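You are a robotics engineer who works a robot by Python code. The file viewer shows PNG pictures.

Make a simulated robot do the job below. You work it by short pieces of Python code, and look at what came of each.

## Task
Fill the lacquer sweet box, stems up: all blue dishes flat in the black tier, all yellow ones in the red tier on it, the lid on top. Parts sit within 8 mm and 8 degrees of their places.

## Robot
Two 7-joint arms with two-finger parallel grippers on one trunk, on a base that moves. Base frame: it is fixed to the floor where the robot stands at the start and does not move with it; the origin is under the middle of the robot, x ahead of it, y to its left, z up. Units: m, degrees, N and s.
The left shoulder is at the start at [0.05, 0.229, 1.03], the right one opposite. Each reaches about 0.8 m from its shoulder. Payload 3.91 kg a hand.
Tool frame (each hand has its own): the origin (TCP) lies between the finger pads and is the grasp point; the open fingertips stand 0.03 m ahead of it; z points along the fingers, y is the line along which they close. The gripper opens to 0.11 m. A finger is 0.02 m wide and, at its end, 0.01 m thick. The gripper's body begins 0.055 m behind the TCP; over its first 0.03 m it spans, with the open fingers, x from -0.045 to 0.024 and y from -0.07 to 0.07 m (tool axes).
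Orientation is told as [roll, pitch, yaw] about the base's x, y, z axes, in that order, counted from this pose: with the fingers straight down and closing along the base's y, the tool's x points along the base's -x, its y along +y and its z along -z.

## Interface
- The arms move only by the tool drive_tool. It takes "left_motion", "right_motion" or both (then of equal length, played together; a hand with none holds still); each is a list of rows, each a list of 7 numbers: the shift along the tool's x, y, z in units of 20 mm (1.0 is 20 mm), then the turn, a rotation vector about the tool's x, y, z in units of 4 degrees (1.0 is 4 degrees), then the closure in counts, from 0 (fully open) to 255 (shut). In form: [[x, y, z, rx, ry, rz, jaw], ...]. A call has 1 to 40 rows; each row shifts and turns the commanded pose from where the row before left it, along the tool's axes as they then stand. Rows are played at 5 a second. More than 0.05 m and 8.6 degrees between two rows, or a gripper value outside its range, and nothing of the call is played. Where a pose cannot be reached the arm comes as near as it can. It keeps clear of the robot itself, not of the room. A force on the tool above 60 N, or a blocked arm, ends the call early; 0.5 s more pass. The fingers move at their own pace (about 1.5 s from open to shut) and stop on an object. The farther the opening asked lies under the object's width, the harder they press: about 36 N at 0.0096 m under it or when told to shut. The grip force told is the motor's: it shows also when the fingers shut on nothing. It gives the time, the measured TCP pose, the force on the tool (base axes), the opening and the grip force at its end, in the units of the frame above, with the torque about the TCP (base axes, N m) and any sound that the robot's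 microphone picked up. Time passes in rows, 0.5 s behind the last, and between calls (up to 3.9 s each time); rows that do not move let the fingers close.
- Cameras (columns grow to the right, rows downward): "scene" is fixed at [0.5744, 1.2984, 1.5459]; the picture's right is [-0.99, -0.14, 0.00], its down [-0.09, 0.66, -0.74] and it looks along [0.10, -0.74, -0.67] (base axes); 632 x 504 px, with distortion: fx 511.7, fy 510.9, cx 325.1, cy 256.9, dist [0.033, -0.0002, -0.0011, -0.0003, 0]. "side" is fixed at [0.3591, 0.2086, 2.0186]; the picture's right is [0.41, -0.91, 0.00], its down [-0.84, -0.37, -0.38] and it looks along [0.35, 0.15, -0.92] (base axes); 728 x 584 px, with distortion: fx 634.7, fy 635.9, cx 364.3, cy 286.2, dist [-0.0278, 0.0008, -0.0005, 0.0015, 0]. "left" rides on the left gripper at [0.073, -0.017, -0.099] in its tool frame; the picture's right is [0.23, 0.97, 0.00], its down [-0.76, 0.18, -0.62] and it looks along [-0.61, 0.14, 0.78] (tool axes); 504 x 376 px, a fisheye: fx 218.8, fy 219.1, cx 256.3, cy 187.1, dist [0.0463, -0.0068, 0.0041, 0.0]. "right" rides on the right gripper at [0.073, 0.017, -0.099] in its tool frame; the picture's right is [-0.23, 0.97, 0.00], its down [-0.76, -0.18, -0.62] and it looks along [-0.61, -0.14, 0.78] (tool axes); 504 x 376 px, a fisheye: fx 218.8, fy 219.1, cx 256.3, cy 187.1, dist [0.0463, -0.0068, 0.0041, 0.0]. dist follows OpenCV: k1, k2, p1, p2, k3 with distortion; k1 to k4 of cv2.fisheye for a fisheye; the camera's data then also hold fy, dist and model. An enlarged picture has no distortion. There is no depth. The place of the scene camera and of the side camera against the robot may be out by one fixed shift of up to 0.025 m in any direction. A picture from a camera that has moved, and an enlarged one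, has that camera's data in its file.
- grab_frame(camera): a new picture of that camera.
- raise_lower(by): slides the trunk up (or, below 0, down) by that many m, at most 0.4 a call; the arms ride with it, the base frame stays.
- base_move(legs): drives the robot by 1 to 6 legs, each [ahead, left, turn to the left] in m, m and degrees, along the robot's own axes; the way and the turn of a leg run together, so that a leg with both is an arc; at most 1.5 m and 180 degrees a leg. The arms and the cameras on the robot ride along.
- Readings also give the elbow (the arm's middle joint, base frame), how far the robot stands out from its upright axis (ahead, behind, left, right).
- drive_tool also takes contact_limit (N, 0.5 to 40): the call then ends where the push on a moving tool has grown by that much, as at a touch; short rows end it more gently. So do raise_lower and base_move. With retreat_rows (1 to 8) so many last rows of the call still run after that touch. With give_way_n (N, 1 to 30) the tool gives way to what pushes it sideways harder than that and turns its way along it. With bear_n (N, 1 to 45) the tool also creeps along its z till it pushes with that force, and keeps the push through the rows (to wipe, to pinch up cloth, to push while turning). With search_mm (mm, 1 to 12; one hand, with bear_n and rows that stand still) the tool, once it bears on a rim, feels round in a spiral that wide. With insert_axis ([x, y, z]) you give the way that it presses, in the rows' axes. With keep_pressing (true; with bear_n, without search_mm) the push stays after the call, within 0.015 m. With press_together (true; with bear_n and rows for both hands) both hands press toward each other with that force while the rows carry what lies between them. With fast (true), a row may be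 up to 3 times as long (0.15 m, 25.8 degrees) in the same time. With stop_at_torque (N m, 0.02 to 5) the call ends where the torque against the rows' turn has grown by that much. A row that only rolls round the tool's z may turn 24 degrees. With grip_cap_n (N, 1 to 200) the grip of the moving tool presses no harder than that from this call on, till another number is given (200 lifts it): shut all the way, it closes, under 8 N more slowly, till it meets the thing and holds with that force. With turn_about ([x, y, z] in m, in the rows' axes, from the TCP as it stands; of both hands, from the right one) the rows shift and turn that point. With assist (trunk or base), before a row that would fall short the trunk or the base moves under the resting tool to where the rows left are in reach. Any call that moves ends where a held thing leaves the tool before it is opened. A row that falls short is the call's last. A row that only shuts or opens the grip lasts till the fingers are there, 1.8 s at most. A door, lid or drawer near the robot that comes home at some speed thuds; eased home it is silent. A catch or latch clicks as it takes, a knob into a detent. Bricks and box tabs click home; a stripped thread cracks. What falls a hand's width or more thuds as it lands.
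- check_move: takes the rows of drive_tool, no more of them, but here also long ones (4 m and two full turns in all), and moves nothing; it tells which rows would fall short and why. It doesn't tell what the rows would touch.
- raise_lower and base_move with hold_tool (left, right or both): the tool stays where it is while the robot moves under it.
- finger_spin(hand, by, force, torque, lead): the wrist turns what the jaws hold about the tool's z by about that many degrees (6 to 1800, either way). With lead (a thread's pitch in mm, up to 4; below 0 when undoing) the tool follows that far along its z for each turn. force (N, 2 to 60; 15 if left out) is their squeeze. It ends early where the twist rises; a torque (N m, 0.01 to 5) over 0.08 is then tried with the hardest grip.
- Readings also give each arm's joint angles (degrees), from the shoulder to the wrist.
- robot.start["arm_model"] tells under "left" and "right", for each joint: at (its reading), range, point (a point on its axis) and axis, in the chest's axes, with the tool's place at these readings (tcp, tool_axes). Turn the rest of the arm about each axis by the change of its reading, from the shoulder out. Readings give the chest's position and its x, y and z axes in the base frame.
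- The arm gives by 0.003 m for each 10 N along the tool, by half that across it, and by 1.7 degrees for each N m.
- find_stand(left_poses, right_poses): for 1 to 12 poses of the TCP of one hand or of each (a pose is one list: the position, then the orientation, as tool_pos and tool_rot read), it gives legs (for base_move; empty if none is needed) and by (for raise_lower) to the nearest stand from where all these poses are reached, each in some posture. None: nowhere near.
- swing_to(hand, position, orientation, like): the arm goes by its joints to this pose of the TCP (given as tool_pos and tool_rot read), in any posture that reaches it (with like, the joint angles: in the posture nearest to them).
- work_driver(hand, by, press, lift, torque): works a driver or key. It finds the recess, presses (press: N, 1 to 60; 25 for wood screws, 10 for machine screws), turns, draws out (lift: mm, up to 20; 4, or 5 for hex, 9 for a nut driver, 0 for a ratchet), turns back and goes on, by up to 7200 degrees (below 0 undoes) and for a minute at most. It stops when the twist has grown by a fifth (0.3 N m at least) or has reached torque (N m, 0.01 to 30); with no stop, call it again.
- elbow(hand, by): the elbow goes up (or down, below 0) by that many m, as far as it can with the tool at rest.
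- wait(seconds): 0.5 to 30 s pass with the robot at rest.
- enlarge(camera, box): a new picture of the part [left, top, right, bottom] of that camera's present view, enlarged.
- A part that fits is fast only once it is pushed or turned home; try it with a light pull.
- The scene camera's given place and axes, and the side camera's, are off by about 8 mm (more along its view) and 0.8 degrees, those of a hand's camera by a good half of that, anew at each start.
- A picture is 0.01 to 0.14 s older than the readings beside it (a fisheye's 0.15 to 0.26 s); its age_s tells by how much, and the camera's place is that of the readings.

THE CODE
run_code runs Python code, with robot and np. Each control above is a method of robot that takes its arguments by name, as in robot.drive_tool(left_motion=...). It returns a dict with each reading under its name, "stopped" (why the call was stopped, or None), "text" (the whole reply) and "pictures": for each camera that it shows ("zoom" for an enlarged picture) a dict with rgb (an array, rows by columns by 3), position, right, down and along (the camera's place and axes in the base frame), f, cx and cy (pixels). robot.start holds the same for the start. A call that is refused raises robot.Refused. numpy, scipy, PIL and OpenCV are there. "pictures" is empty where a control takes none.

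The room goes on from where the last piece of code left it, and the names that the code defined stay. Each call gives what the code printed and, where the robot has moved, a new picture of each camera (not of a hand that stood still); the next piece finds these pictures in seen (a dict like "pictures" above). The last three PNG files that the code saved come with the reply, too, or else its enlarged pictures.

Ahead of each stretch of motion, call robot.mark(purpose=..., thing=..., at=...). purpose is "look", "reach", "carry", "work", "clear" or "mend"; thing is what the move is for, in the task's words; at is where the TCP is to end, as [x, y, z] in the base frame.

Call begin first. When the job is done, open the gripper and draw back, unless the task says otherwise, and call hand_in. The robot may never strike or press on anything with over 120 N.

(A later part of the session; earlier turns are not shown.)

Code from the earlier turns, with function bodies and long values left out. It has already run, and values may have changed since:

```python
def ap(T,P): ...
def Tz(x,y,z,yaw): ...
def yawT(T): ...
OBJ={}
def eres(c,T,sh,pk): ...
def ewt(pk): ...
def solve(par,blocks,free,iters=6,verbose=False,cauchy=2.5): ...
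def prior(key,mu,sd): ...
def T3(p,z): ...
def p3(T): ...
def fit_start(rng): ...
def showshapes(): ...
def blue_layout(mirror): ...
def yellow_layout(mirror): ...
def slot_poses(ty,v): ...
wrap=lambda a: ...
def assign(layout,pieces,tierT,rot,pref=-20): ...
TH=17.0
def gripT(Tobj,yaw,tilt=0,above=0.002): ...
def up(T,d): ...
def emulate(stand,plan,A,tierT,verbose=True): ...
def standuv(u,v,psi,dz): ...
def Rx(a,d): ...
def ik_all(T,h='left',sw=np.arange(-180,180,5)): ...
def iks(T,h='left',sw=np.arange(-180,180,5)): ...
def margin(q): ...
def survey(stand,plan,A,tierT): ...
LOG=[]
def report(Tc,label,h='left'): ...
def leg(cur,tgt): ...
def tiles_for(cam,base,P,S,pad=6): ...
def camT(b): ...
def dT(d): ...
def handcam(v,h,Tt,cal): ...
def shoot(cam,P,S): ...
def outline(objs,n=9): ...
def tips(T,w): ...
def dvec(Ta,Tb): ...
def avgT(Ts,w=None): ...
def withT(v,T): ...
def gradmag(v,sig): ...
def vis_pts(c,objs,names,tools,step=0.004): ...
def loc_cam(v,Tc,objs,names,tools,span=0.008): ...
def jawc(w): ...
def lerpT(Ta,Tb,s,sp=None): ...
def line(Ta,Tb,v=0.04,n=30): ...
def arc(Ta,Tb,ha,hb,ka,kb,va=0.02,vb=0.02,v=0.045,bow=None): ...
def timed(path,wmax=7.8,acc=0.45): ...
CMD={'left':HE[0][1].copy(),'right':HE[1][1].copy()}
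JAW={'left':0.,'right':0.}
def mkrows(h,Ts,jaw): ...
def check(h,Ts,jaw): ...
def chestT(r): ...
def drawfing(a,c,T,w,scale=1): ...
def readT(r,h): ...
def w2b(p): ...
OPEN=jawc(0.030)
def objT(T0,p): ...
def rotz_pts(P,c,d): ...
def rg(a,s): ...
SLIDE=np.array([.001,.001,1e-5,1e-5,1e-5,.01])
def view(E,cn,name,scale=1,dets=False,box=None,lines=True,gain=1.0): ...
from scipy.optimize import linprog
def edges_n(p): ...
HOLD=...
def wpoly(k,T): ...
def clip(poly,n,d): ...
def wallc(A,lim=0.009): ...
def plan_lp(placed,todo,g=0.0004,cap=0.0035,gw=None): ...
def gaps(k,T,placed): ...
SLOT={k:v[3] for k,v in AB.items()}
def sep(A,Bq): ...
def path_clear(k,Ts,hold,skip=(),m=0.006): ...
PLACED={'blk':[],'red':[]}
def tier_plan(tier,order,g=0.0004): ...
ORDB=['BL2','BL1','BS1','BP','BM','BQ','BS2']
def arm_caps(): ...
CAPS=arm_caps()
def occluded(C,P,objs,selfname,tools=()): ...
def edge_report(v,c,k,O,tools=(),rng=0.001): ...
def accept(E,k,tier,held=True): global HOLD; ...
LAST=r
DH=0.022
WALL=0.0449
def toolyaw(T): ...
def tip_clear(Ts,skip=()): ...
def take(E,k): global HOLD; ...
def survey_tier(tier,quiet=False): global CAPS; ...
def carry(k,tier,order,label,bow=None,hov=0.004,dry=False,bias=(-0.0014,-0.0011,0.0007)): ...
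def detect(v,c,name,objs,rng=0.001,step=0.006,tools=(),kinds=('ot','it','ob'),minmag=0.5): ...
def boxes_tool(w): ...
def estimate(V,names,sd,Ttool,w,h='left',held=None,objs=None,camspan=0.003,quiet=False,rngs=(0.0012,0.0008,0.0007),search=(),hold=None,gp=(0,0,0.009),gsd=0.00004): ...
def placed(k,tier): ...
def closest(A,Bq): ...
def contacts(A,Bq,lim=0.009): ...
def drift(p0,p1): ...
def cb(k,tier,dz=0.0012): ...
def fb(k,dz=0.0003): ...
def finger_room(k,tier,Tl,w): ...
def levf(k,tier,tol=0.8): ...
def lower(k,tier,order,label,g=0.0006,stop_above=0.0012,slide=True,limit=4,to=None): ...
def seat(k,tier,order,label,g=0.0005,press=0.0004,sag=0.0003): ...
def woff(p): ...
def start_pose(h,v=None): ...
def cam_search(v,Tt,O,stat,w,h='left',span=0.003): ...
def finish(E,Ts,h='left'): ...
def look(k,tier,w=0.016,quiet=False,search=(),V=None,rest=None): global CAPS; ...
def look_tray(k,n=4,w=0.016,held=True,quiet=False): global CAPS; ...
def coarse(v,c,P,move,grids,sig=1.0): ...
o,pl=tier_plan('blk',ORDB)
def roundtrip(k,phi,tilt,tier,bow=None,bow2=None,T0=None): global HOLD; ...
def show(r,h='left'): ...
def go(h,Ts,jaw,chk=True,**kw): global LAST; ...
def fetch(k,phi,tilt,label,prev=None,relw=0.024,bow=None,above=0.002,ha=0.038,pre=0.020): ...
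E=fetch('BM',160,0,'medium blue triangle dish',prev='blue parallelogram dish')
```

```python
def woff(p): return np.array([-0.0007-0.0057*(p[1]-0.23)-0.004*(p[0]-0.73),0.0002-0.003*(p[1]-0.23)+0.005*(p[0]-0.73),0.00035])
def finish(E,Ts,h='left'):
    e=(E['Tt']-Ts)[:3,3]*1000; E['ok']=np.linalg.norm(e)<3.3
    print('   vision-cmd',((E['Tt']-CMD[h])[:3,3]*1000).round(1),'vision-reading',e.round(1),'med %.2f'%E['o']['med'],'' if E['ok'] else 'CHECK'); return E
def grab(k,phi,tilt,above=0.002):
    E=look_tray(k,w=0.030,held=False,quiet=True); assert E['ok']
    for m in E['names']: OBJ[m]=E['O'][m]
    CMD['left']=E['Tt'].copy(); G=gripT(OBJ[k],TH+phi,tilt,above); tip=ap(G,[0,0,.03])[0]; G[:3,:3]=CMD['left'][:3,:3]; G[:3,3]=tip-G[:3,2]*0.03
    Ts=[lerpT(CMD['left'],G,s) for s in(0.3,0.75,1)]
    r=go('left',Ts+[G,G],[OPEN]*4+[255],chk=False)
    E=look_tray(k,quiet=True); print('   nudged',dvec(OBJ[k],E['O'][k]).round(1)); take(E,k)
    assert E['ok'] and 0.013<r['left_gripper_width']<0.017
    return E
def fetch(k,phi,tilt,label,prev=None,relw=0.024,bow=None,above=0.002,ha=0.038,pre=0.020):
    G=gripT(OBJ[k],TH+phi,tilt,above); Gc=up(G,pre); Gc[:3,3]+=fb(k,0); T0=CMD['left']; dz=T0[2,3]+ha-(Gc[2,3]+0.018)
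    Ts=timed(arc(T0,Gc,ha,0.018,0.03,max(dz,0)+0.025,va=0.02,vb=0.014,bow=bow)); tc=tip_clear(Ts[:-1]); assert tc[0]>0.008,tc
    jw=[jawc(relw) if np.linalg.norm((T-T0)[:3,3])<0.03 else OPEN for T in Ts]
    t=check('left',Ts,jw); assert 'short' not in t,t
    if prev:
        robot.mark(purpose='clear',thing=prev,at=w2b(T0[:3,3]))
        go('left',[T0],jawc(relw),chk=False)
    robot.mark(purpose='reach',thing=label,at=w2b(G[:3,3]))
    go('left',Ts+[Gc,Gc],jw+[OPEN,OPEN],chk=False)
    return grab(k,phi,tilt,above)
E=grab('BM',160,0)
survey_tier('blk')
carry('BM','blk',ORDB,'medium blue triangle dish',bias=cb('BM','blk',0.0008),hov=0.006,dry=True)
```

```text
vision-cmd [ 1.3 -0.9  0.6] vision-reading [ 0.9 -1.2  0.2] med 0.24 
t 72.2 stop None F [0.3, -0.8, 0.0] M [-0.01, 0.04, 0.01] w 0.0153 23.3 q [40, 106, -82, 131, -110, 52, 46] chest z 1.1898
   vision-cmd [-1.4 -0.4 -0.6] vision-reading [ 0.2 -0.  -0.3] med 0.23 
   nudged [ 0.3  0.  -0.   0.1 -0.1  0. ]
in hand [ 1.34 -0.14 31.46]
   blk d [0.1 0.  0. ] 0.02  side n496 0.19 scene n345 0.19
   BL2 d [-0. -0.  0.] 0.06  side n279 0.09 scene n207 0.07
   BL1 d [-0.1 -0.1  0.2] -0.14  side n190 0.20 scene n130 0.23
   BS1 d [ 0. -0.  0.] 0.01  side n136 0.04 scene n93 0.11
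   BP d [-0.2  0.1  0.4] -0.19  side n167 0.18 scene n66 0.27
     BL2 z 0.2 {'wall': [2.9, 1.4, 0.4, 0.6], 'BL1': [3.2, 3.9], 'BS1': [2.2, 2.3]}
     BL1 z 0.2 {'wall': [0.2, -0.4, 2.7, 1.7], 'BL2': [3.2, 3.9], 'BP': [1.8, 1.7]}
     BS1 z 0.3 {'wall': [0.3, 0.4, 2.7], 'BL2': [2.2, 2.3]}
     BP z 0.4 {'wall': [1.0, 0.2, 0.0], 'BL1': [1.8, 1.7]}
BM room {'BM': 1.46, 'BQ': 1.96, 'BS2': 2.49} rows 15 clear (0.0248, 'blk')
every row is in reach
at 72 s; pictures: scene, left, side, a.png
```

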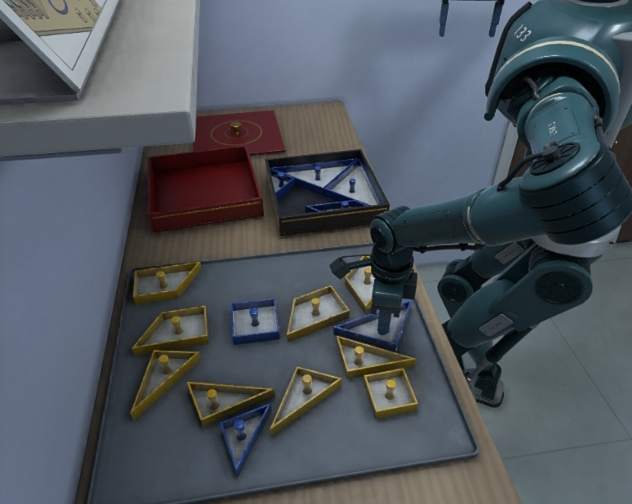

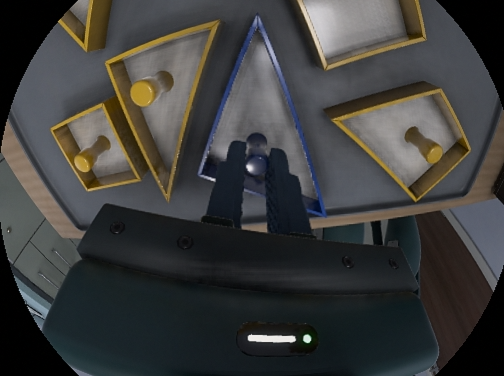

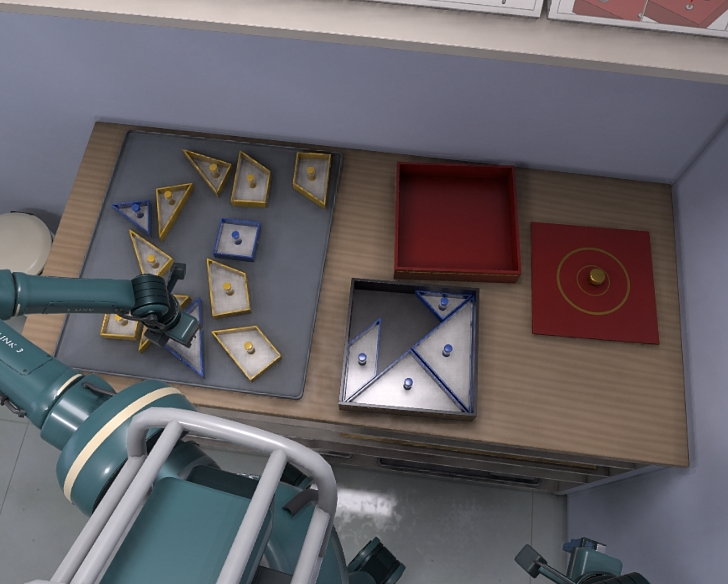

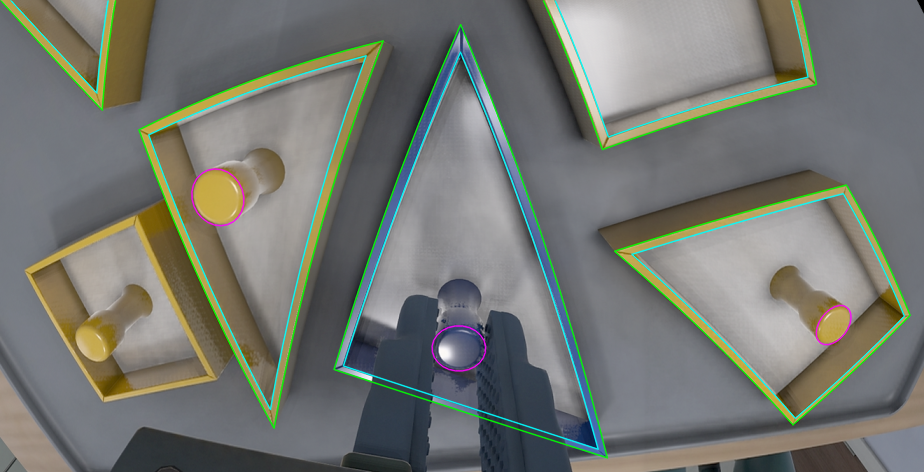

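```python
def plan_lp(placed,todo,g=0.0004,cap=0.0035,gw=None):
    ks=list(todo); N=len(ks); gw=g if gw is None else gw; nv=7*N+1+6*N; A=[];b=[]
    def row(j,off,x,n,sg):
        r=np.zeros(nv); c=todo[ks[j]][:2,3]; r[7*j+off:7*j+off+3]=sg*np.array([n[0],n[1],(-(x-c)[1]*n[0]+(x-c)[0]*n[1])/0.08]); return r
    for j,k in enumerate(ks):
        Pj=wpoly(k,todo[k]); cs=[(-1,c,gw) for c in wallc(Pj)]
        for m,T in placed.items(): cs+=[(None,c,g) for c in contacts(wpoly(m,T),Pj)]
        for i in range(j): cs+=[(i,c,g) for c in contacts(wpoly(ks[i],todo[ks[i]]),Pj)]
        for i,(x,n,gap),gg in cs:
            o=row(i,0,x,n,-1) if(i is not None and i>=0) else np.zeros(nv)
            A.append(-(row(j,0,x,n,1)+o)); b.append(gap-gg)
            r=-(row(j,3,x,n,1)+o); r[7*j+6]=0.3 if i==-1 else 1; A.append(r); b.append(gap)
        r=np.zeros(nv); r[7*N]=1; r[7*j+6]=-1; A.append(r); b.append(0)
        for m in range(3):
            for sg in(1,-1):
                r=np.zeros(nv); r[7*j+m]=sg; r[7*N+1+6*j+m]=-1; A.append(r); b.append(0)
                r=np.zeros(nv); r[7*j+3+m]=sg; r[7*j+m]=-sg; r[7*N+1+6*j+3+m]=-1; A.append(r); b.append(0)
    c=np.zeros(nv); c[7*N]=-3; c[6:7*N:7]=-1; c[7*N+1:]=np.tile([.02,.02,.15,.02,.02,.15],N)
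    bd=[(-.004,.004)]*2+[(-.002,.002)]+[(-.009,.009)]*2+[(-.003,.003),(None,cap)]
    s=linprog(c,np.array(A),np.array(b),bounds=bd*N+[(None,cap)]+[(0,None)]*(6*N))
    if not s.success: return None
    out={}
    for j,k in enumerate(ks):
        x=s.x[7*j:7*j+7]; f=lambda d:objT(todo[k],np.r_[d[0],d[1],0,0,0,d[2]/0.08]); Tm=f(x[3:6])
        W=wallc(wpoly(k,Tm),0.02); Te=Tm
        if W:
            A2=[[-n[0],-n[1],1,0,0] for _,n,_ in W]+[[1,0,0,-1,0],[-1,0,0,-1,0],[0,1,0,0,-1],[0,-1,0,0,-1]]
            e=linprog([0,0,-1,.05,.05],A2,[q[2] for q in W]+[0]*4,bounds=[(-.01,.01)]*2+[(None,0.003),(0,None),(0,None)]).x; Te=objT(Tm,np.r_[e[0],e[1],0,0,0,0])
        out[k]=(f(x[:3]),Te,x[6],Tm)
    return out
def lower(k,tier,order,label,g=0.0006,stop_above=0.001,limit=4,to=None):
    """enter clear of the walls, line up for the neighbours' rims, go down, slide home"""
    o,pl=tier_plan(tier,order,g); Tfin,Te,room,Tm=o[k]; zf=-WALL+DH; lev,z0=levf(k,tier); hb=z0-zf; Tl=np.linalg.inv(OBJ[tier])@OBJ[k]
    print('room',round(room*1000,2),'corr mm',((lev(Te if hb>WALL else Tm,z0)-CMD['left'])[:3,3]*1000).round(1),'at rims',gaps(k,Tm,pl),'final',gaps(k,Tfin,pl))
    way=[]
    if hb>WALL:
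        way+=[(lerpT(Tl,Te,0.7),hb-0.3*max(hb-WALL-0.002,0.001)),(Te,min(hb-0.001,WALL+0.0025)),(Te,WALL-0.001),(Te,WALL-0.005),(lerpT(Te,Tm,0.5),WALL-0.009),(Tm,WALL-0.013),(Tm,DH+0.0055)]
    else: way+=[(Tm,hb-0.0008)]
    if to is None:
        way+=[(Tm,DH+0.001),(Tm,DH-0.004),(Tm,DH-0.009),(lerpT(Tm,Tfin,0.4),0.0085),(lerpT(Tm,Tfin,0.8),0.0045),(Tfin,stop_above)]
    else: way+=[(Tm,DH+0.0035)]
    Ts=[lev(T,zf+z) for T,z in way]
    robot.mark(purpose='carry',thing=label,at=w2b(lev(Tfin,zf)[:3,3]))
    return go('left',Ts+[Ts[-1]]*2,255,contact_limit=limit)
r=carry('BM','blk',ORDB,'medium blue triangle dish',bias=cb('BM','blk',0.0008),hov=0.006)
E=look('BM','blk'); accept(E,'BM','blk')
```

```text
BM room {'BM': 2.47, 'BQ': 1.96, 'BS2': 2.49} rows 15 clear (0.0248, 'blk')
t 75.7 stop None F [0.3, -0.3, -0.9] M [0.01, -0.02, -0.03] w 0.0152 22.7 q [65, 36, -69, 89, -110, 95, 3] chest z 1.19
tool-cmd mm [ 0.03 -0.03 -0.19] deg [-0.02  0.03  0.  ] med 0.44
   slip [-0.1   0.02  0.02 -0.12  0.27 -0.16]
   BM d [ 0.1 -0.  -0.2] -0.15  left n78 0.20 side n55 0.10 scene n87 0.09
   blk d [-0.2  0.1  0. ] 0.01  left n217 0.20 side n397 0.31 scene n103 0.11
   BL2 d [-0. -0.  0.] -0.03  left n161 0.08 side n279 0.08 scene n4 0.05
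   BL1 d [ 0.1  0.1 -0. ] 0.14  left n278 0.07 side n164 0.20
   BS1 d [ 0. -0. -0.] 0.02  left n7 0.07 side n136 0.05 scene n22 0.14
   BP d [ 0.5 -0.1 -0. ] 0.14  left n160 0.08 side n167 0.24
   vision-cmd [2.  1.6 0.2] vision-reading [-0.5 -0.   0.2] med 0.44 
   BM underside above floor 51.9 tilt [-0.23  0.07] gaps {'wall': [1.1, 1.6, 4.4, 4.0], 'BS1': [1.3], 'BP': [-0.7, -0.3]}
at 76 s; pictures: scene, left, side, a.png
```

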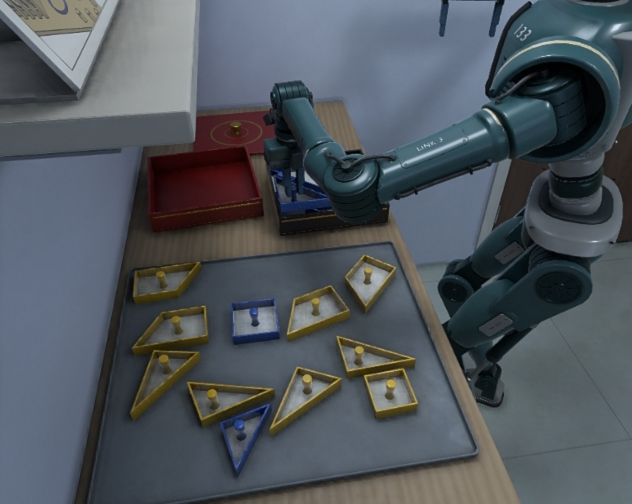

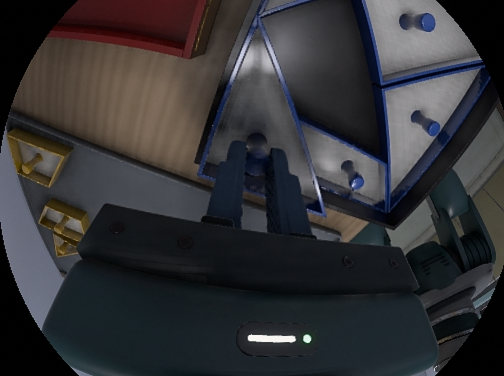

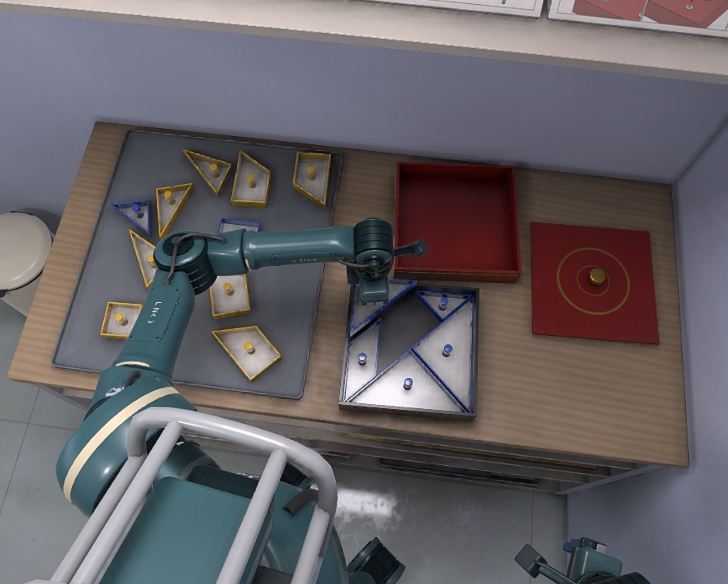

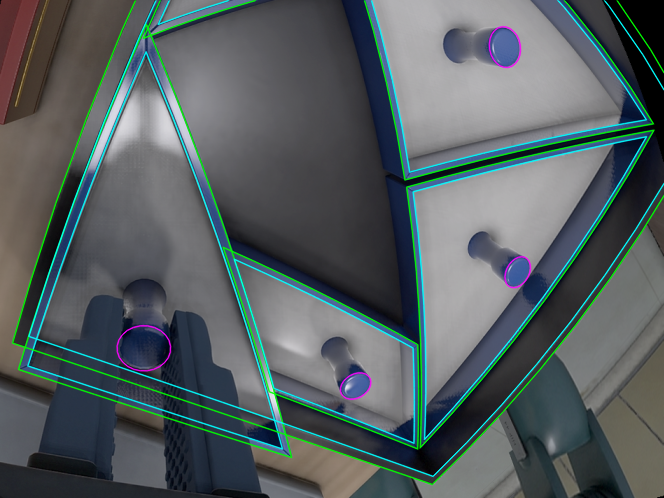

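```python
r=lower('BM','blk',ORDB,'medium blue triangle dish',to=True)
E=look('BM','blk',quiet=True); accept(E,'BM','blk')
```

```text
room 2.2 corr mm [-2.1  0.6  0. ] at rims {'wall': [0.7, 0.7, 0.7, 0.8], 'BS1': [4.2], 'BP': [2.2, 2.3, 2.7]} final {'wall': [0.6, 0.6, 0.6, 0.7], 'BS1': [4.3], 'BP': [2.3, 2.4, 2.7]}
t 77.9 stop None F [0.4, 0.0, -0.6] M [-0.01, -0.02, 0.03] w 0.0152 23.0 q [63, 37, -70, 88, -112, 92, 2] chest z 1.19
   vision-cmd [-0.2 -0.6  0.3] vision-reading [-0.  -0.9  0.8] med 0.47 
   BM underside above floor 25.8 tilt [-0.09  0.08] gaps {'wall': [1.1, 1.5, 1.2, 0.9], 'BS1': [3.7], 'BP': [1.7, 2.1, 2.5]}
at 78 s; pictures: scene, left, side, a.png
```

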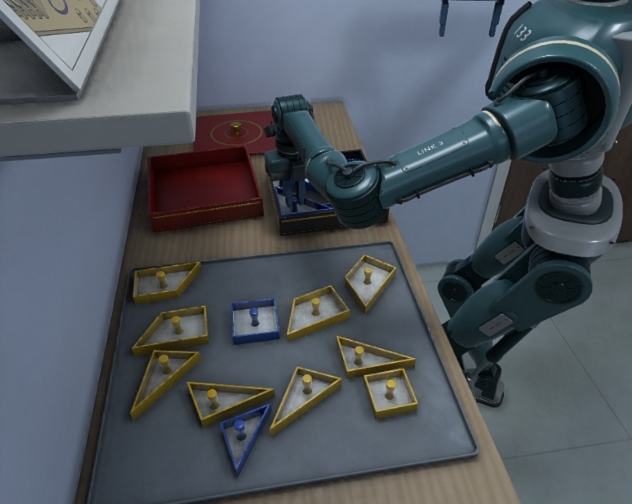

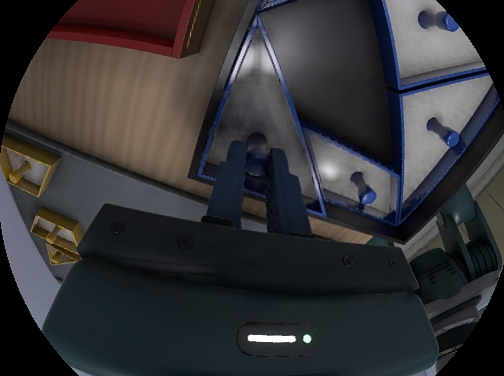

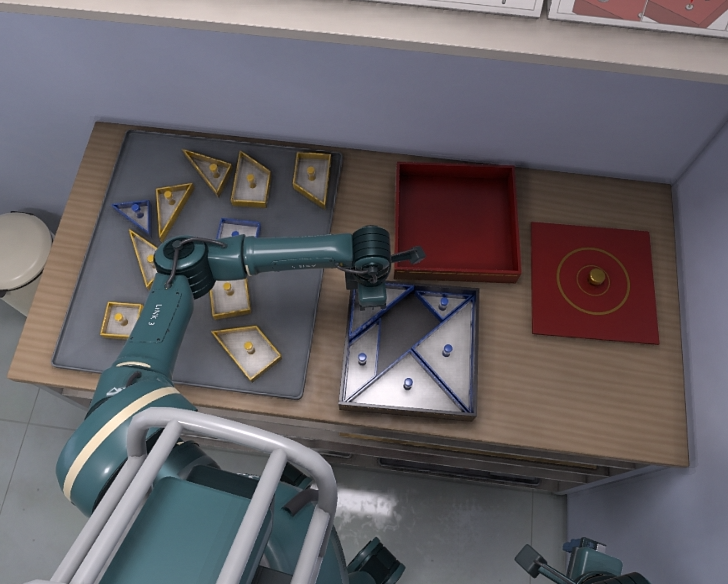

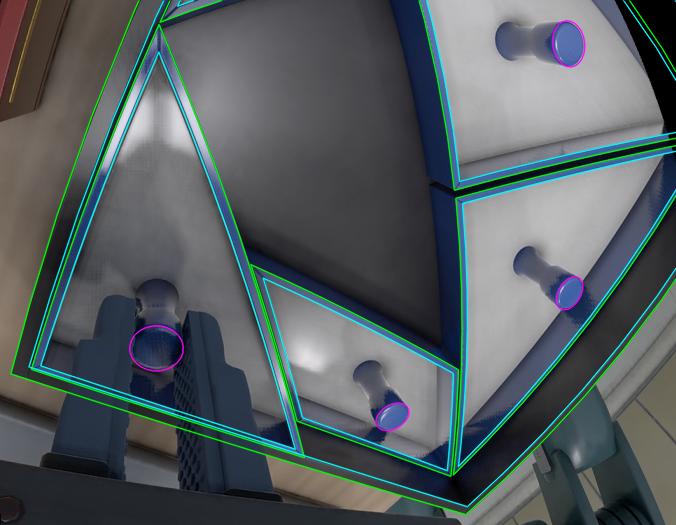

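```python
def down(k,tier,order,label,g=0.0005):
    r=lower(k,tier,order,label,g=g,stop_above=-0.0003,limit=5); zc=CMD['left'][2,3]
    E=look(k,tier,quiet=True); accept(E,k,tier); hh=(np.linalg.inv(OBJ[tier])@OBJ[k])[2,3]+WALL-DH
    if hh<0.001: CMD['left'][2,3]=min(CMD['left'][2,3],zc+0.0003)
    return r,hh
r,hh=down('BM','blk',ORDB,'medium blue triangle dish',g=0.0004)
for phi in(100,140,170): roundtrip('BQ',phi,0,'blk')
```

```text
room 2.37 corr mm [ 0.3  0.5 -0. ] at rims {'wall': [0.7, 0.7, 0.7, 0.8], 'BS1': [4.1], 'BP': [2.4, 2.4, 2.6]} final {'wall': [0.4, 0.4, 0.4, 0.5], 'BS1': [4.4], 'BP': [2.8, 2.8, 3.1]}
t 79.9 stop None F [0.4, -1.3, -0.5] M [0.03, 0.0, -0.06] w 0.0152 23.2 q [61, 36, -71, 86, -114, 89, 2] chest z 1.19
   vision-cmd [-1.  -0.3  1. ] vision-reading [0.5 0.5 0.6] med 0.41 
   BM underside above floor 0.6 tilt [-0.08 -0.02] gaps {'wall': [1.5, 1.6, 0.2, 0.3], 'BS1': [4.7], 'BP': [2.1, 2.2]}
BQ 100 0 place yaw 57 fingers [35.3, 36.5] every row is in reach
BQ 140 0 place yaw 97 fingers [36.3, 44.6] every row is in reach
BQ 170 0 place yaw 127 fingers [35.3, 51.2] every row is in reach
at 80 s; pictures: scene, left, side, a.png
```

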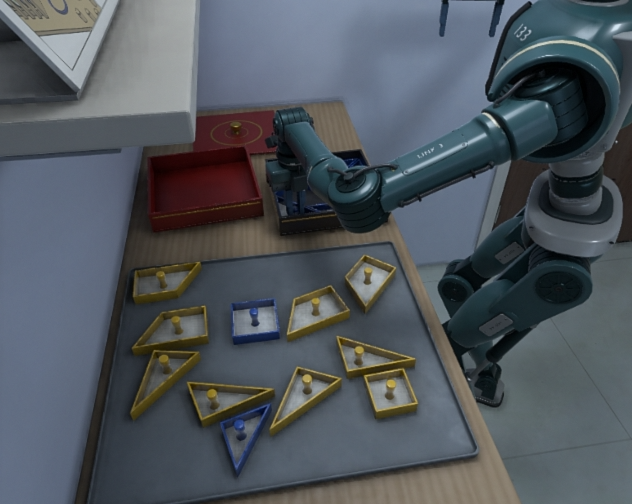

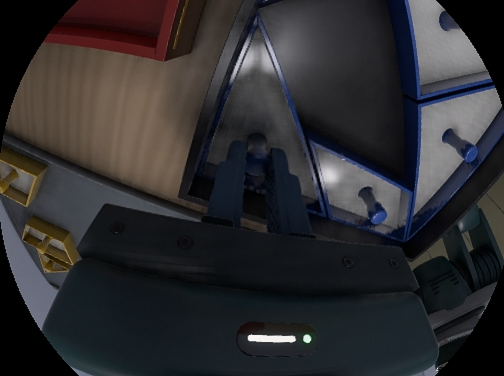

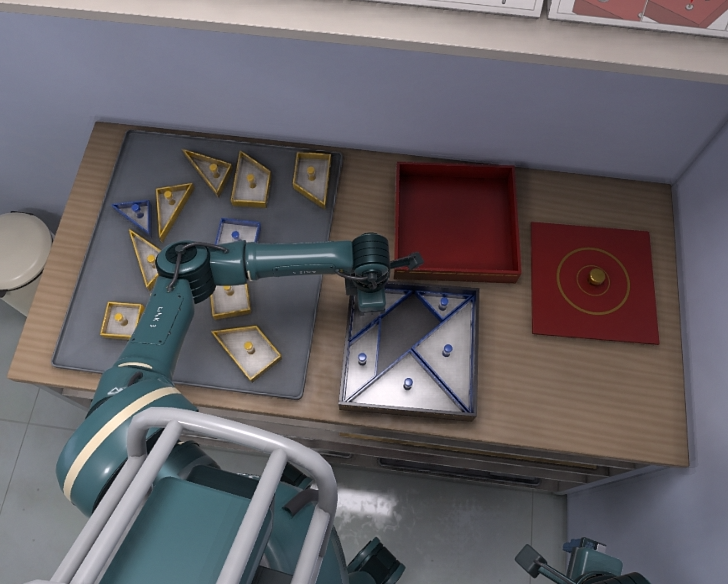

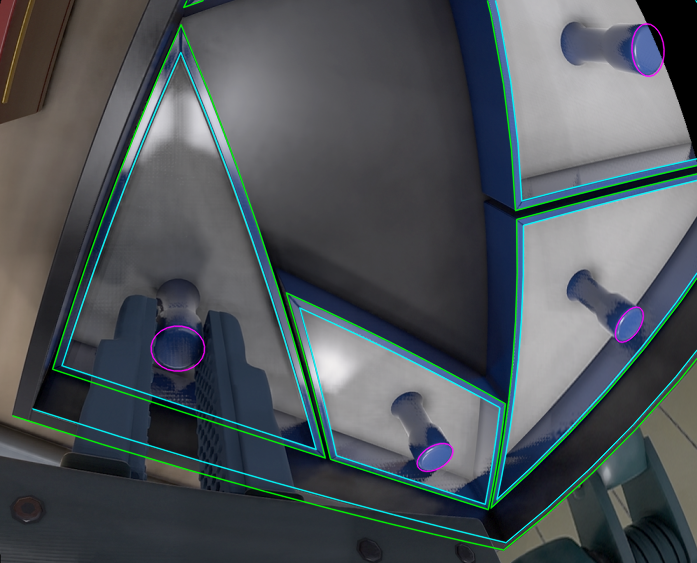

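```python
r,hh=seat('BM','blk',ORDB,'medium blue triangle dish',g=0.0003,press=0.0002)
assert hh<0.001
placed('BM','blk')
E=fetch('BQ',130,0,'blue square dish',prev='medium blue triangle dish')
survey_tier('blk')
r=carry('BQ','blk',ORDB,'blue square dish',bias=cb('BQ','blk',0.0008),hov=0.006)
E=look('BQ','blk'); accept(E,'BQ','blk')
```

```text
corr mm [1.2 0.3 0.1] aim {'wall': [0.3, 0.3, 0.3, 0.4], 'BS1': [4.5], 'BP': [2.8, 3.0]}
t 81.0 stop None F [-0.3, -3.4, 0.1] M [-0.05, -0.01, -0.05] w 0.0152 23.1 q [61, 36, -71, 86, -114, 89, 2] chest z 1.19
   vision-cmd [-0.2  0.2  0.9] vision-reading [ 0.  -0.9 -0.2] med 0.41 
   BM underside above floor 0.7 tilt [-0.23  0.08] gaps {'wall': [0.3, 0.3, 0.2, 0.3], 'BS1': [4.6], 'BP': [2.9, 3.1]}
t 81.6 stop None F [0.1, 0.5, 0.9] M [0.01, -0.03, 0.02] w 0.024 0.0 q [61, 36, -71, 86, -114, 89, 2] chest z 1.19
t 84.7 stop None F [-0.2, 0.3, 0.3] M [-0.01, 0.01, -0.03] w 0.0301 0.0 q [51, 72, -62, 82, -100, 79, -9] chest z 1.19
   vision-cmd [-2.2 -1.1 -0.2] vision-reading [0.5 0.4 0.4] med 0.21 
t 86.6 stop None F [-0.1, 0.0, 0.1] M [-0.04, 0.03, 0.04] w 0.015 22.7 q [49, 71, -63, 80, -100, 77, -10] chest z 1.19
   vision-cmd [ 0.4  0.8 -1.9] vision-reading [0.5 0.2 0.2] med 0.23 
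   nudged [-0.9 -0.7 -0.   0.  -0.   0.1]
in hand [ 0.21 -0.27 30.12]
   blk d [0.2 0.1 0. ] -0.06  side n475 0.16 scene n206 0.09
   BL2 d [0. 0. 0.] 0.00  side n279 0.08 scene n174 0.04
   BL1 d [ 0.1 -0.1 -0.1] -0.03  side n193 0.21 scene n156 0.22
   BS1 d [-0. -0.  0.] 0.00  side n136 0.04 scene n2 0.05
   BP d [ 0.5  0.2 -2. ] 0.08  side n167 0.14
   BM d [-0.1 -0.   0.5] -0.05  side n168 0.06
     BL2 z 0.1 {'wall': [2.9, 1.5, 0.4, 0.6], 'BL1': [3.2, 3.8], 'BS1': [2.2, 2.4]}
     BL1 z 0.1 {'wall': [0.1, -0.4, 2.6, 1.8], 'BL2': [3.2, 3.8], 'BP': [2.2, 2.1]}
     BS1 z 0.2 {'wall': [0.3, 0.5, 2.7], 'BL2': [2.2, 2.4], 'BM': [4.6]}
     BP z -1.7 {'wall': [1.5, 0.2, 0.2], 'BL1': [2.2, 2.1], 'BM': [2.5, 2.5, 3.1]}
     BM z 0.5 {'wall': [0.7, 0.7, 0.1, 0.2], 'BS1': [4.6], 'BP': [2.5, 2.5, 3.1]}
BQ room {'BQ': 2.02, 'BS2': 2.47} rows 15 clear (0.0258, 'blk')
t 90.2 stop None F [0.4, 0.5, -2.0] M [-0.01, 0.02, 0.02] w 0.0149 22.7 q [69, 22, -72, 77, -111, 94, -9] chest z 1.1902
tool-cmd mm [-0.03 -0.02 -0.  ] deg [-0.04 -0.04 -0.03] med 0.43
   slip [ 0.02  0.06  0.06 -0.12  0.02 -0.16]
   BQ d [-0.  -0.1  0.1] -0.18  left n92 0.10 side n35 0.19 scene n82 0.13
   blk d [-0.1 -0.1  0. ] -0.01  left n270 0.11 side n350 0.19 scene n288 0.21
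   BL2 d [-0.1 -0.1 -0. ] -0.02  left n217 0.09 side n279 0.10 scene n24 0.73
   BL1 d [ 0.1  0.  -0. ] -0.03  left n242 0.11 side n186 0.25 scene n27 0.15
   BS1 d [ 0. -0. -0.] -0.00  left n87 0.07 side n50 0.03 scene n55 0.17
   BP d [-1.   0.4  0. ] -0.22  left n63 0.33 side n136 0.28 scene n28 0.22
   BM d [ 0.1  0.  -0. ] 0.07  left n40 0.15 side n70 0.09 scene n84 0.18
   vision-cmd [3.3 2.2 1.5] vision-reading [-1.   0.5 -0.4] med 0.43 
   BQ underside above floor 53.2 tilt [0.04 0.29] gaps {'wall': [1.1], 'BL2': [1.9, 2.1], 'BL1': [3.4], 'BS1': [2.1, 1.7], 'BP': [4.4], 'BM': [2.5, 2.2]}
at 90 s; pictures: scene, left, side, a.png
```

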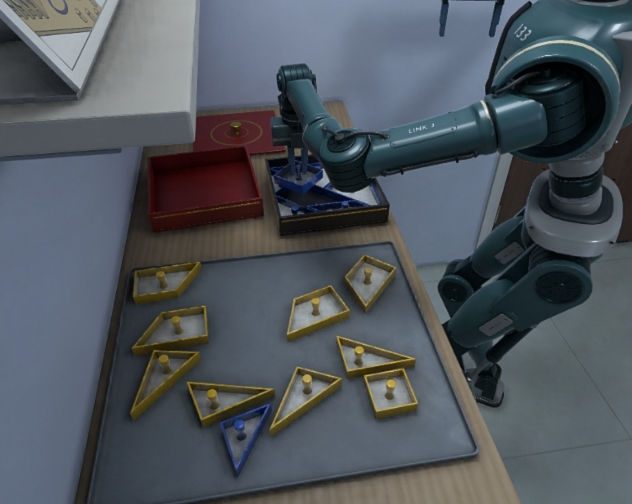

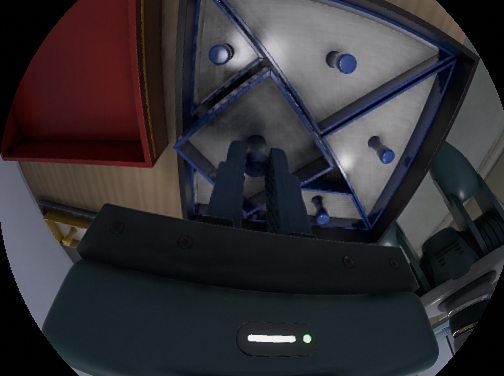

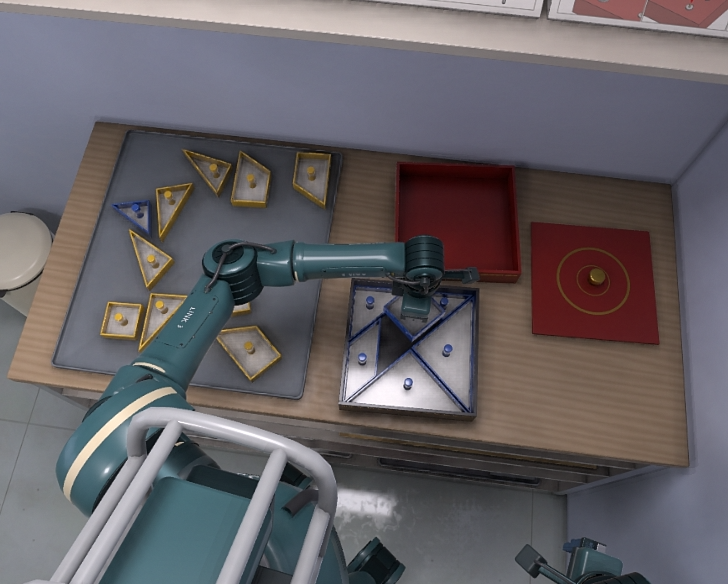

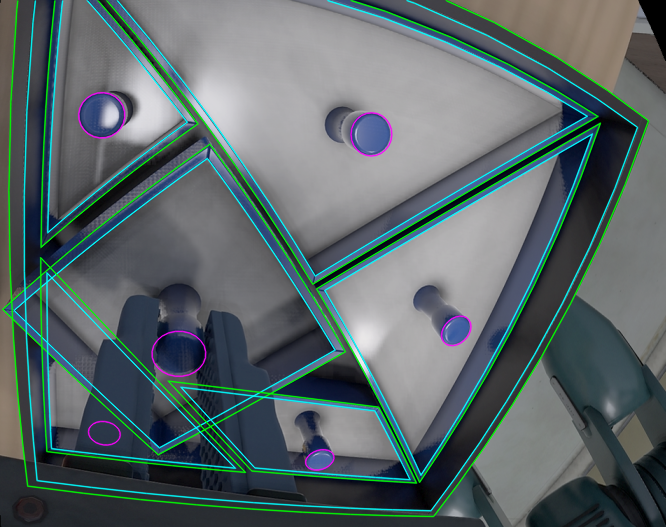

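```python
WALL=0.0447
def pin(tier):
    for m in PLACED[tier]: OBJ[m]=Tz(OBJ[m][0,3],OBJ[m][1,3],OBJ[tier][2,3]-WALL+DH,yawT(OBJ[m]))
def survey_tier(tier,quiet=True):
    global CAPS
    CAPS=arm_caps(); nm=[tier]+PLACED[tier]; Pn=outline({m:OBJ[m] for m in nm}); pin(tier)
    V={'side':shoot('side',Pn,5),'scene':shoot('scene',Pn,5)}
    E=estimate(V,nm,{m:SLIDE for m in nm},CMD['left'],0.016,quiet=quiet)
    print('   survey moved',{m:round(float(np.linalg.norm((E['O'][m]-OBJ[m])[:2,3])*1000),1) for m in nm},'med %.2f'%E['o']['med'])
    for m in nm: OBJ[m]=E['O'][m]
    return E
pin('blk'); E=look('BQ','blk',V=E['V']); accept(E,'BQ','blk')
r=lower('BQ','blk',ORDB,'blue square dish',to=True)
E=look('BQ','blk',quiet=True); accept(E,'BQ','blk')
```

```text
tool-cmd mm [-0.07  0.03 -0.04] deg [0.   0.01 0.02] med 0.44
   slip [ 0.    0.01 -0.    0.07  0.03  0.03]
   BQ d [-0.1  0.  -0. ] 0.05  left n92 0.10 side n36 0.18 scene n80 0.16
   blk d [-0.1  0.   0. ] 0.02  left n265 0.13 side n353 0.22 scene n283 0.15
   BL2 d [-0.1  0.1 -0. ] 0.01  left n217 0.07 side n279 0.12 scene n26 0.71
   BL1 d [-0.1  0.  -0. ] 0.05  left n252 0.09 side n180 0.21 scene n23 0.08
   BS1 d [-0.1  0.1 -0. ] 0.01  left n87 0.06 side n49 0.04 scene n53 0.22
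   BP d [ 0.7 -0.6  0. ] 0.23  left n80 0.07 side n167 0.18 scene n58 0.32
   BM d [ 0.1 -0.1  0. ] -0.14  left n46 0.14 side n70 0.10 scene n83 0.18
   vision-cmd [-0.  -0.   0.1] vision-reading [-1.   0.4 -0.3] med 0.44 
   BQ underside above floor 53.1 tilt [0.09 0.26] gaps {'wall': [1.1], 'BL2': [1.8, 2.1], 'BL1': [3.4], 'BS1': [2.0, 1.7], 'BP': [3.6], 'BM': [2.5, 1.9]}
room 2.0 corr mm [-1.9 -0.4  0. ] at rims {'wall': [1.1], 'BL2': [2.1, 2.0], 'BL1': [3.4], 'BS1': [2.0, 2.0], 'BP': [3.6], 'BM': [2.2, 2.0]} final {'wall': [1.0], 'BL2': [0.8, 0.7], 'BL1': [3.9], 'BS1': [0.6, 0.6], 'BP': [5.0], 'BM': [3.5, 3.3]}
t 92.4 stop None F [0.4, -0.7, -1.9] M [-0.01, 0.02, 0.01] w 0.0149 22.3 q [67, 22, -73, 75, -113, 91, -10] chest z 1.1902
   vision-cmd [-0.6 -0.2 -0.3] vision-reading [-0.4  0.5  0.1] med 0.43 
   BQ underside above floor 25.1 tilt [0.11 0.36] gaps {'wall': [1.8], 'BL2': [1.8, 1.4], 'BL1': [2.6], 'BS1': [2.7, 2.4], 'BP': [3.2], 'BM': [2.8, 2.5]}
at 92 s; pictures: scene, left, side, a.png
```

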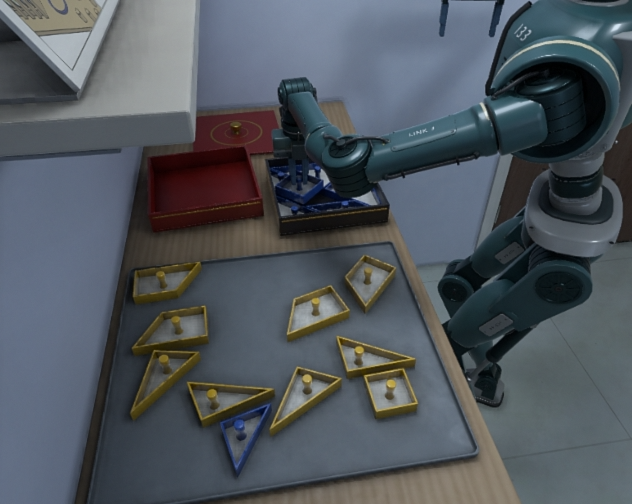

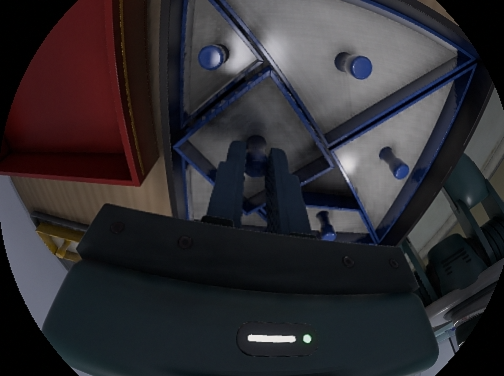

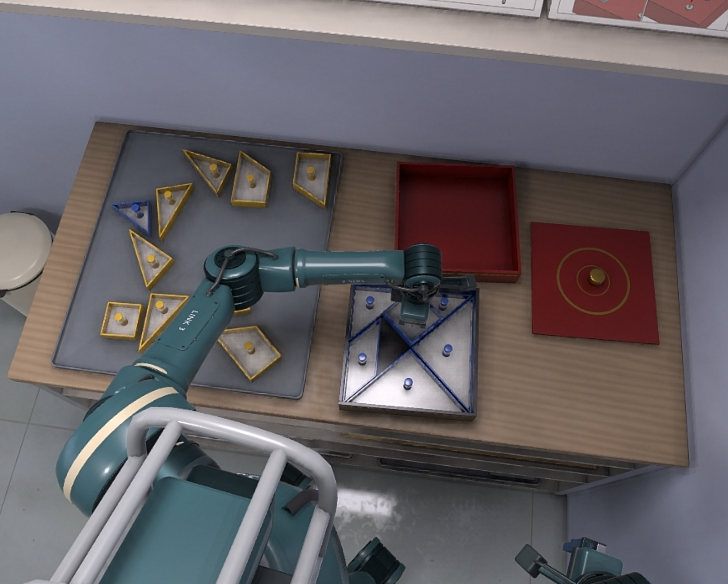

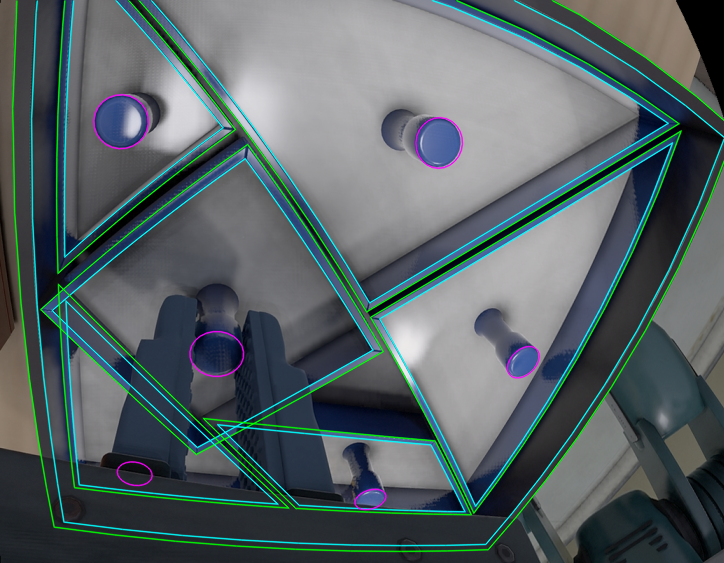

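```python
r,hh=down('BQ','blk',ORDB,'blue square dish',g=0.0006)
o,pl=tier_plan('blk',ORDB); print(plan_lp({**pl,'BQ':np.linalg.inv(OBJ['blk'])@OBJ['BQ']},{'BS2':SLOT['BS2']})['BS2'][2])
for phi,tilt in((150,0),(190,8)): roundtrip('BS2',phi,tilt,'blk')
```

```text
room 2.08 corr mm [ 0.7  0.3 -0. ] at rims {'wall': [1.1], 'BL2': [2.2, 2.1], 'BL1': [3.3], 'BS1': [2.1, 2.1], 'BP': [3.5], 'BM': [2.1, 2.1]} final {'wall': [1.0], 'BL2': [0.8, 0.7], 'BL1': [3.9], 'BS1': [0.6, 0.6], 'BP': [5.0], 'BM': [3.5, 3.4]}
t 94.4 stop None F [0.6, 0.3, -0.6] M [0.04, 0.0, 0.02] w 0.0149 22.7 q [65, 21, -74, 72, -114, 88, -11] chest z 1.1902
   vision-cmd [ 0.6 -0.3  0.5] vision-reading [ 0.8 -0.4  0.6] med 0.43 
   BQ underside above floor 0.2 tilt [0.09 0.2 ] gaps {'wall': [0.6], 'BL2': [1.0, 0.6], 'BL1': [4.6], 'BS1': [0.1, 0.1], 'BP': [5.9], 'BM': [3.6, 3.3]}
0.002435915986261903
BS2 150 0 place yaw 92 fingers [74.2, 37.6] every row is in reach
BS2 190 8 place yaw 132 fingers [57.1, 42.8] every row is in reach
at 94 s; pictures: scene, left, side, a.png
```

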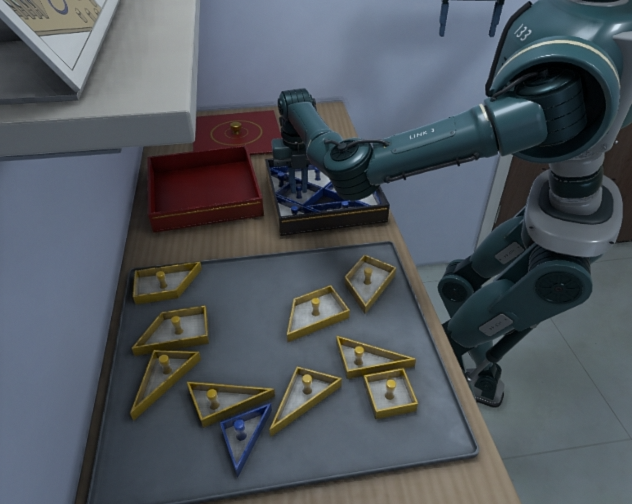

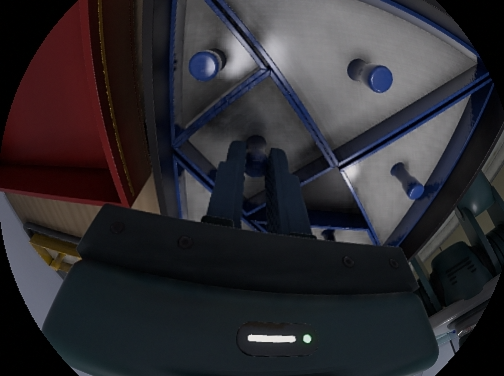

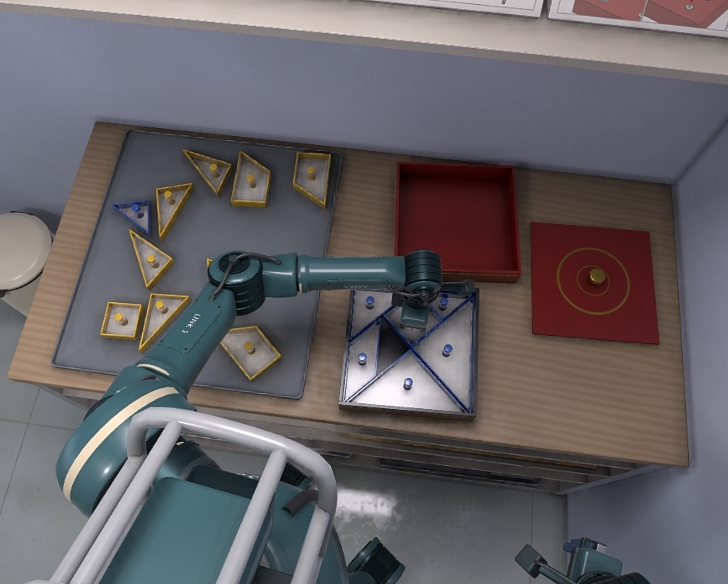

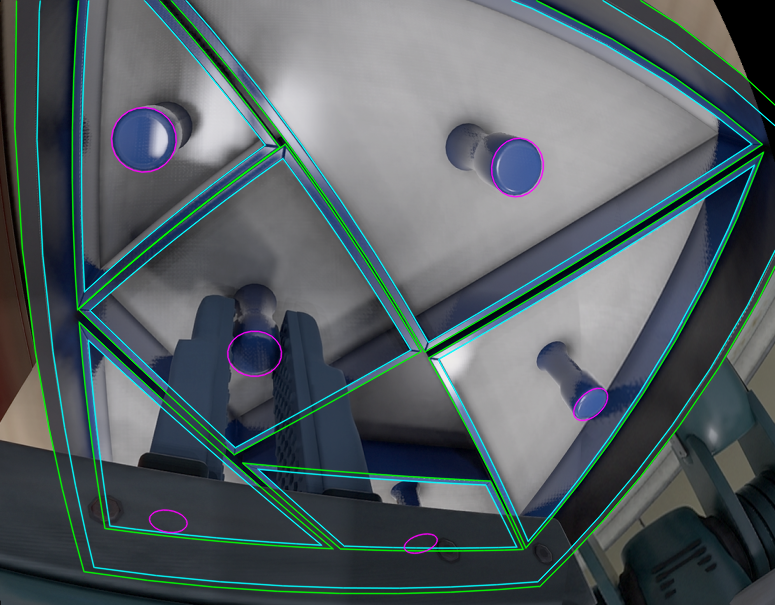

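```python
placed('BQ','blk')
E=fetch('BS2',150,0,'last small blue triangle dish',prev='blue square dish',above=0.0025)
survey_tier('blk')
r=carry('BS2','blk',ORDB,'last small blue triangle dish',bias=cb('BS2','blk',0.0),hov=0.005)
E=look('BS2','blk',quiet=True); accept(E,'BS2','blk')
```

```text
t 95.0 stop None F [-0.1, 0.6, -0.5] M [-0.01, -0.01, -0.02] w 0.0241 0.0 q [65, 21, -74, 72, -114, 88, -11] chest z 1.1902
t 99.3 stop None F [0.1, 0.7, 0.6] M [0.02, -0.01, 0.0] w 0.0302 0.1 q [46, 81, -61, 51, -86, 75, -28] chest z 1.1902
   vision-cmd [-6.6 -2.6  3.5] vision-reading [ 0.7  0.3 -0.2] med 0.18 
t 101.6 stop None F [0.0, -0.1, 0.2] M [0.06, -0.01, 0.03] w 0.0148 21.6 q [46, 77, -61, 46, -87, 73, -31] chest z 1.1902
   vision-cmd [ 1.9  0.1 -0.2] vision-reading [ 0.8 -0.   0.1] med 0.17 
   nudged [ 0.4 -0.5 -0.  -0.   0.   0.1]
in hand [-1.74 -0.08 32.37]
   survey moved {'blk': 0.0, 'BL2': 0.2, 'BL1': 0.1, 'BS1': 0.1, 'BP': 0.2, 'BM': 0.0, 'BQ': 0.1} med 0.30
BS2 room {'BS2': 2.46} rows 20 clear (0.0236, 'blk')
t 106.2 stop None F [0.2, 0.8, -0.3] M [0.01, 0.01, 0.01] w 0.0148 21.3 q [64, 28, -71, 94, -112, 97, 7] chest z 1.1895
   vision-cmd [ 5.9  3.1 -1. ] vision-reading [-0.2  0.4 -0.1] med 0.40 
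   BS2 underside above floor 48.6 tilt [0.04 0.06] gaps {'wall': [], 'BL2': [4.0], 'BL1': [4.6, 4.9], 'BP': [5.2, 2.9, 2.5], 'BM': [1.2], 'BQ': [-0.2, 0.1]}
at 106 s; pictures: scene, left, side, a.png
```

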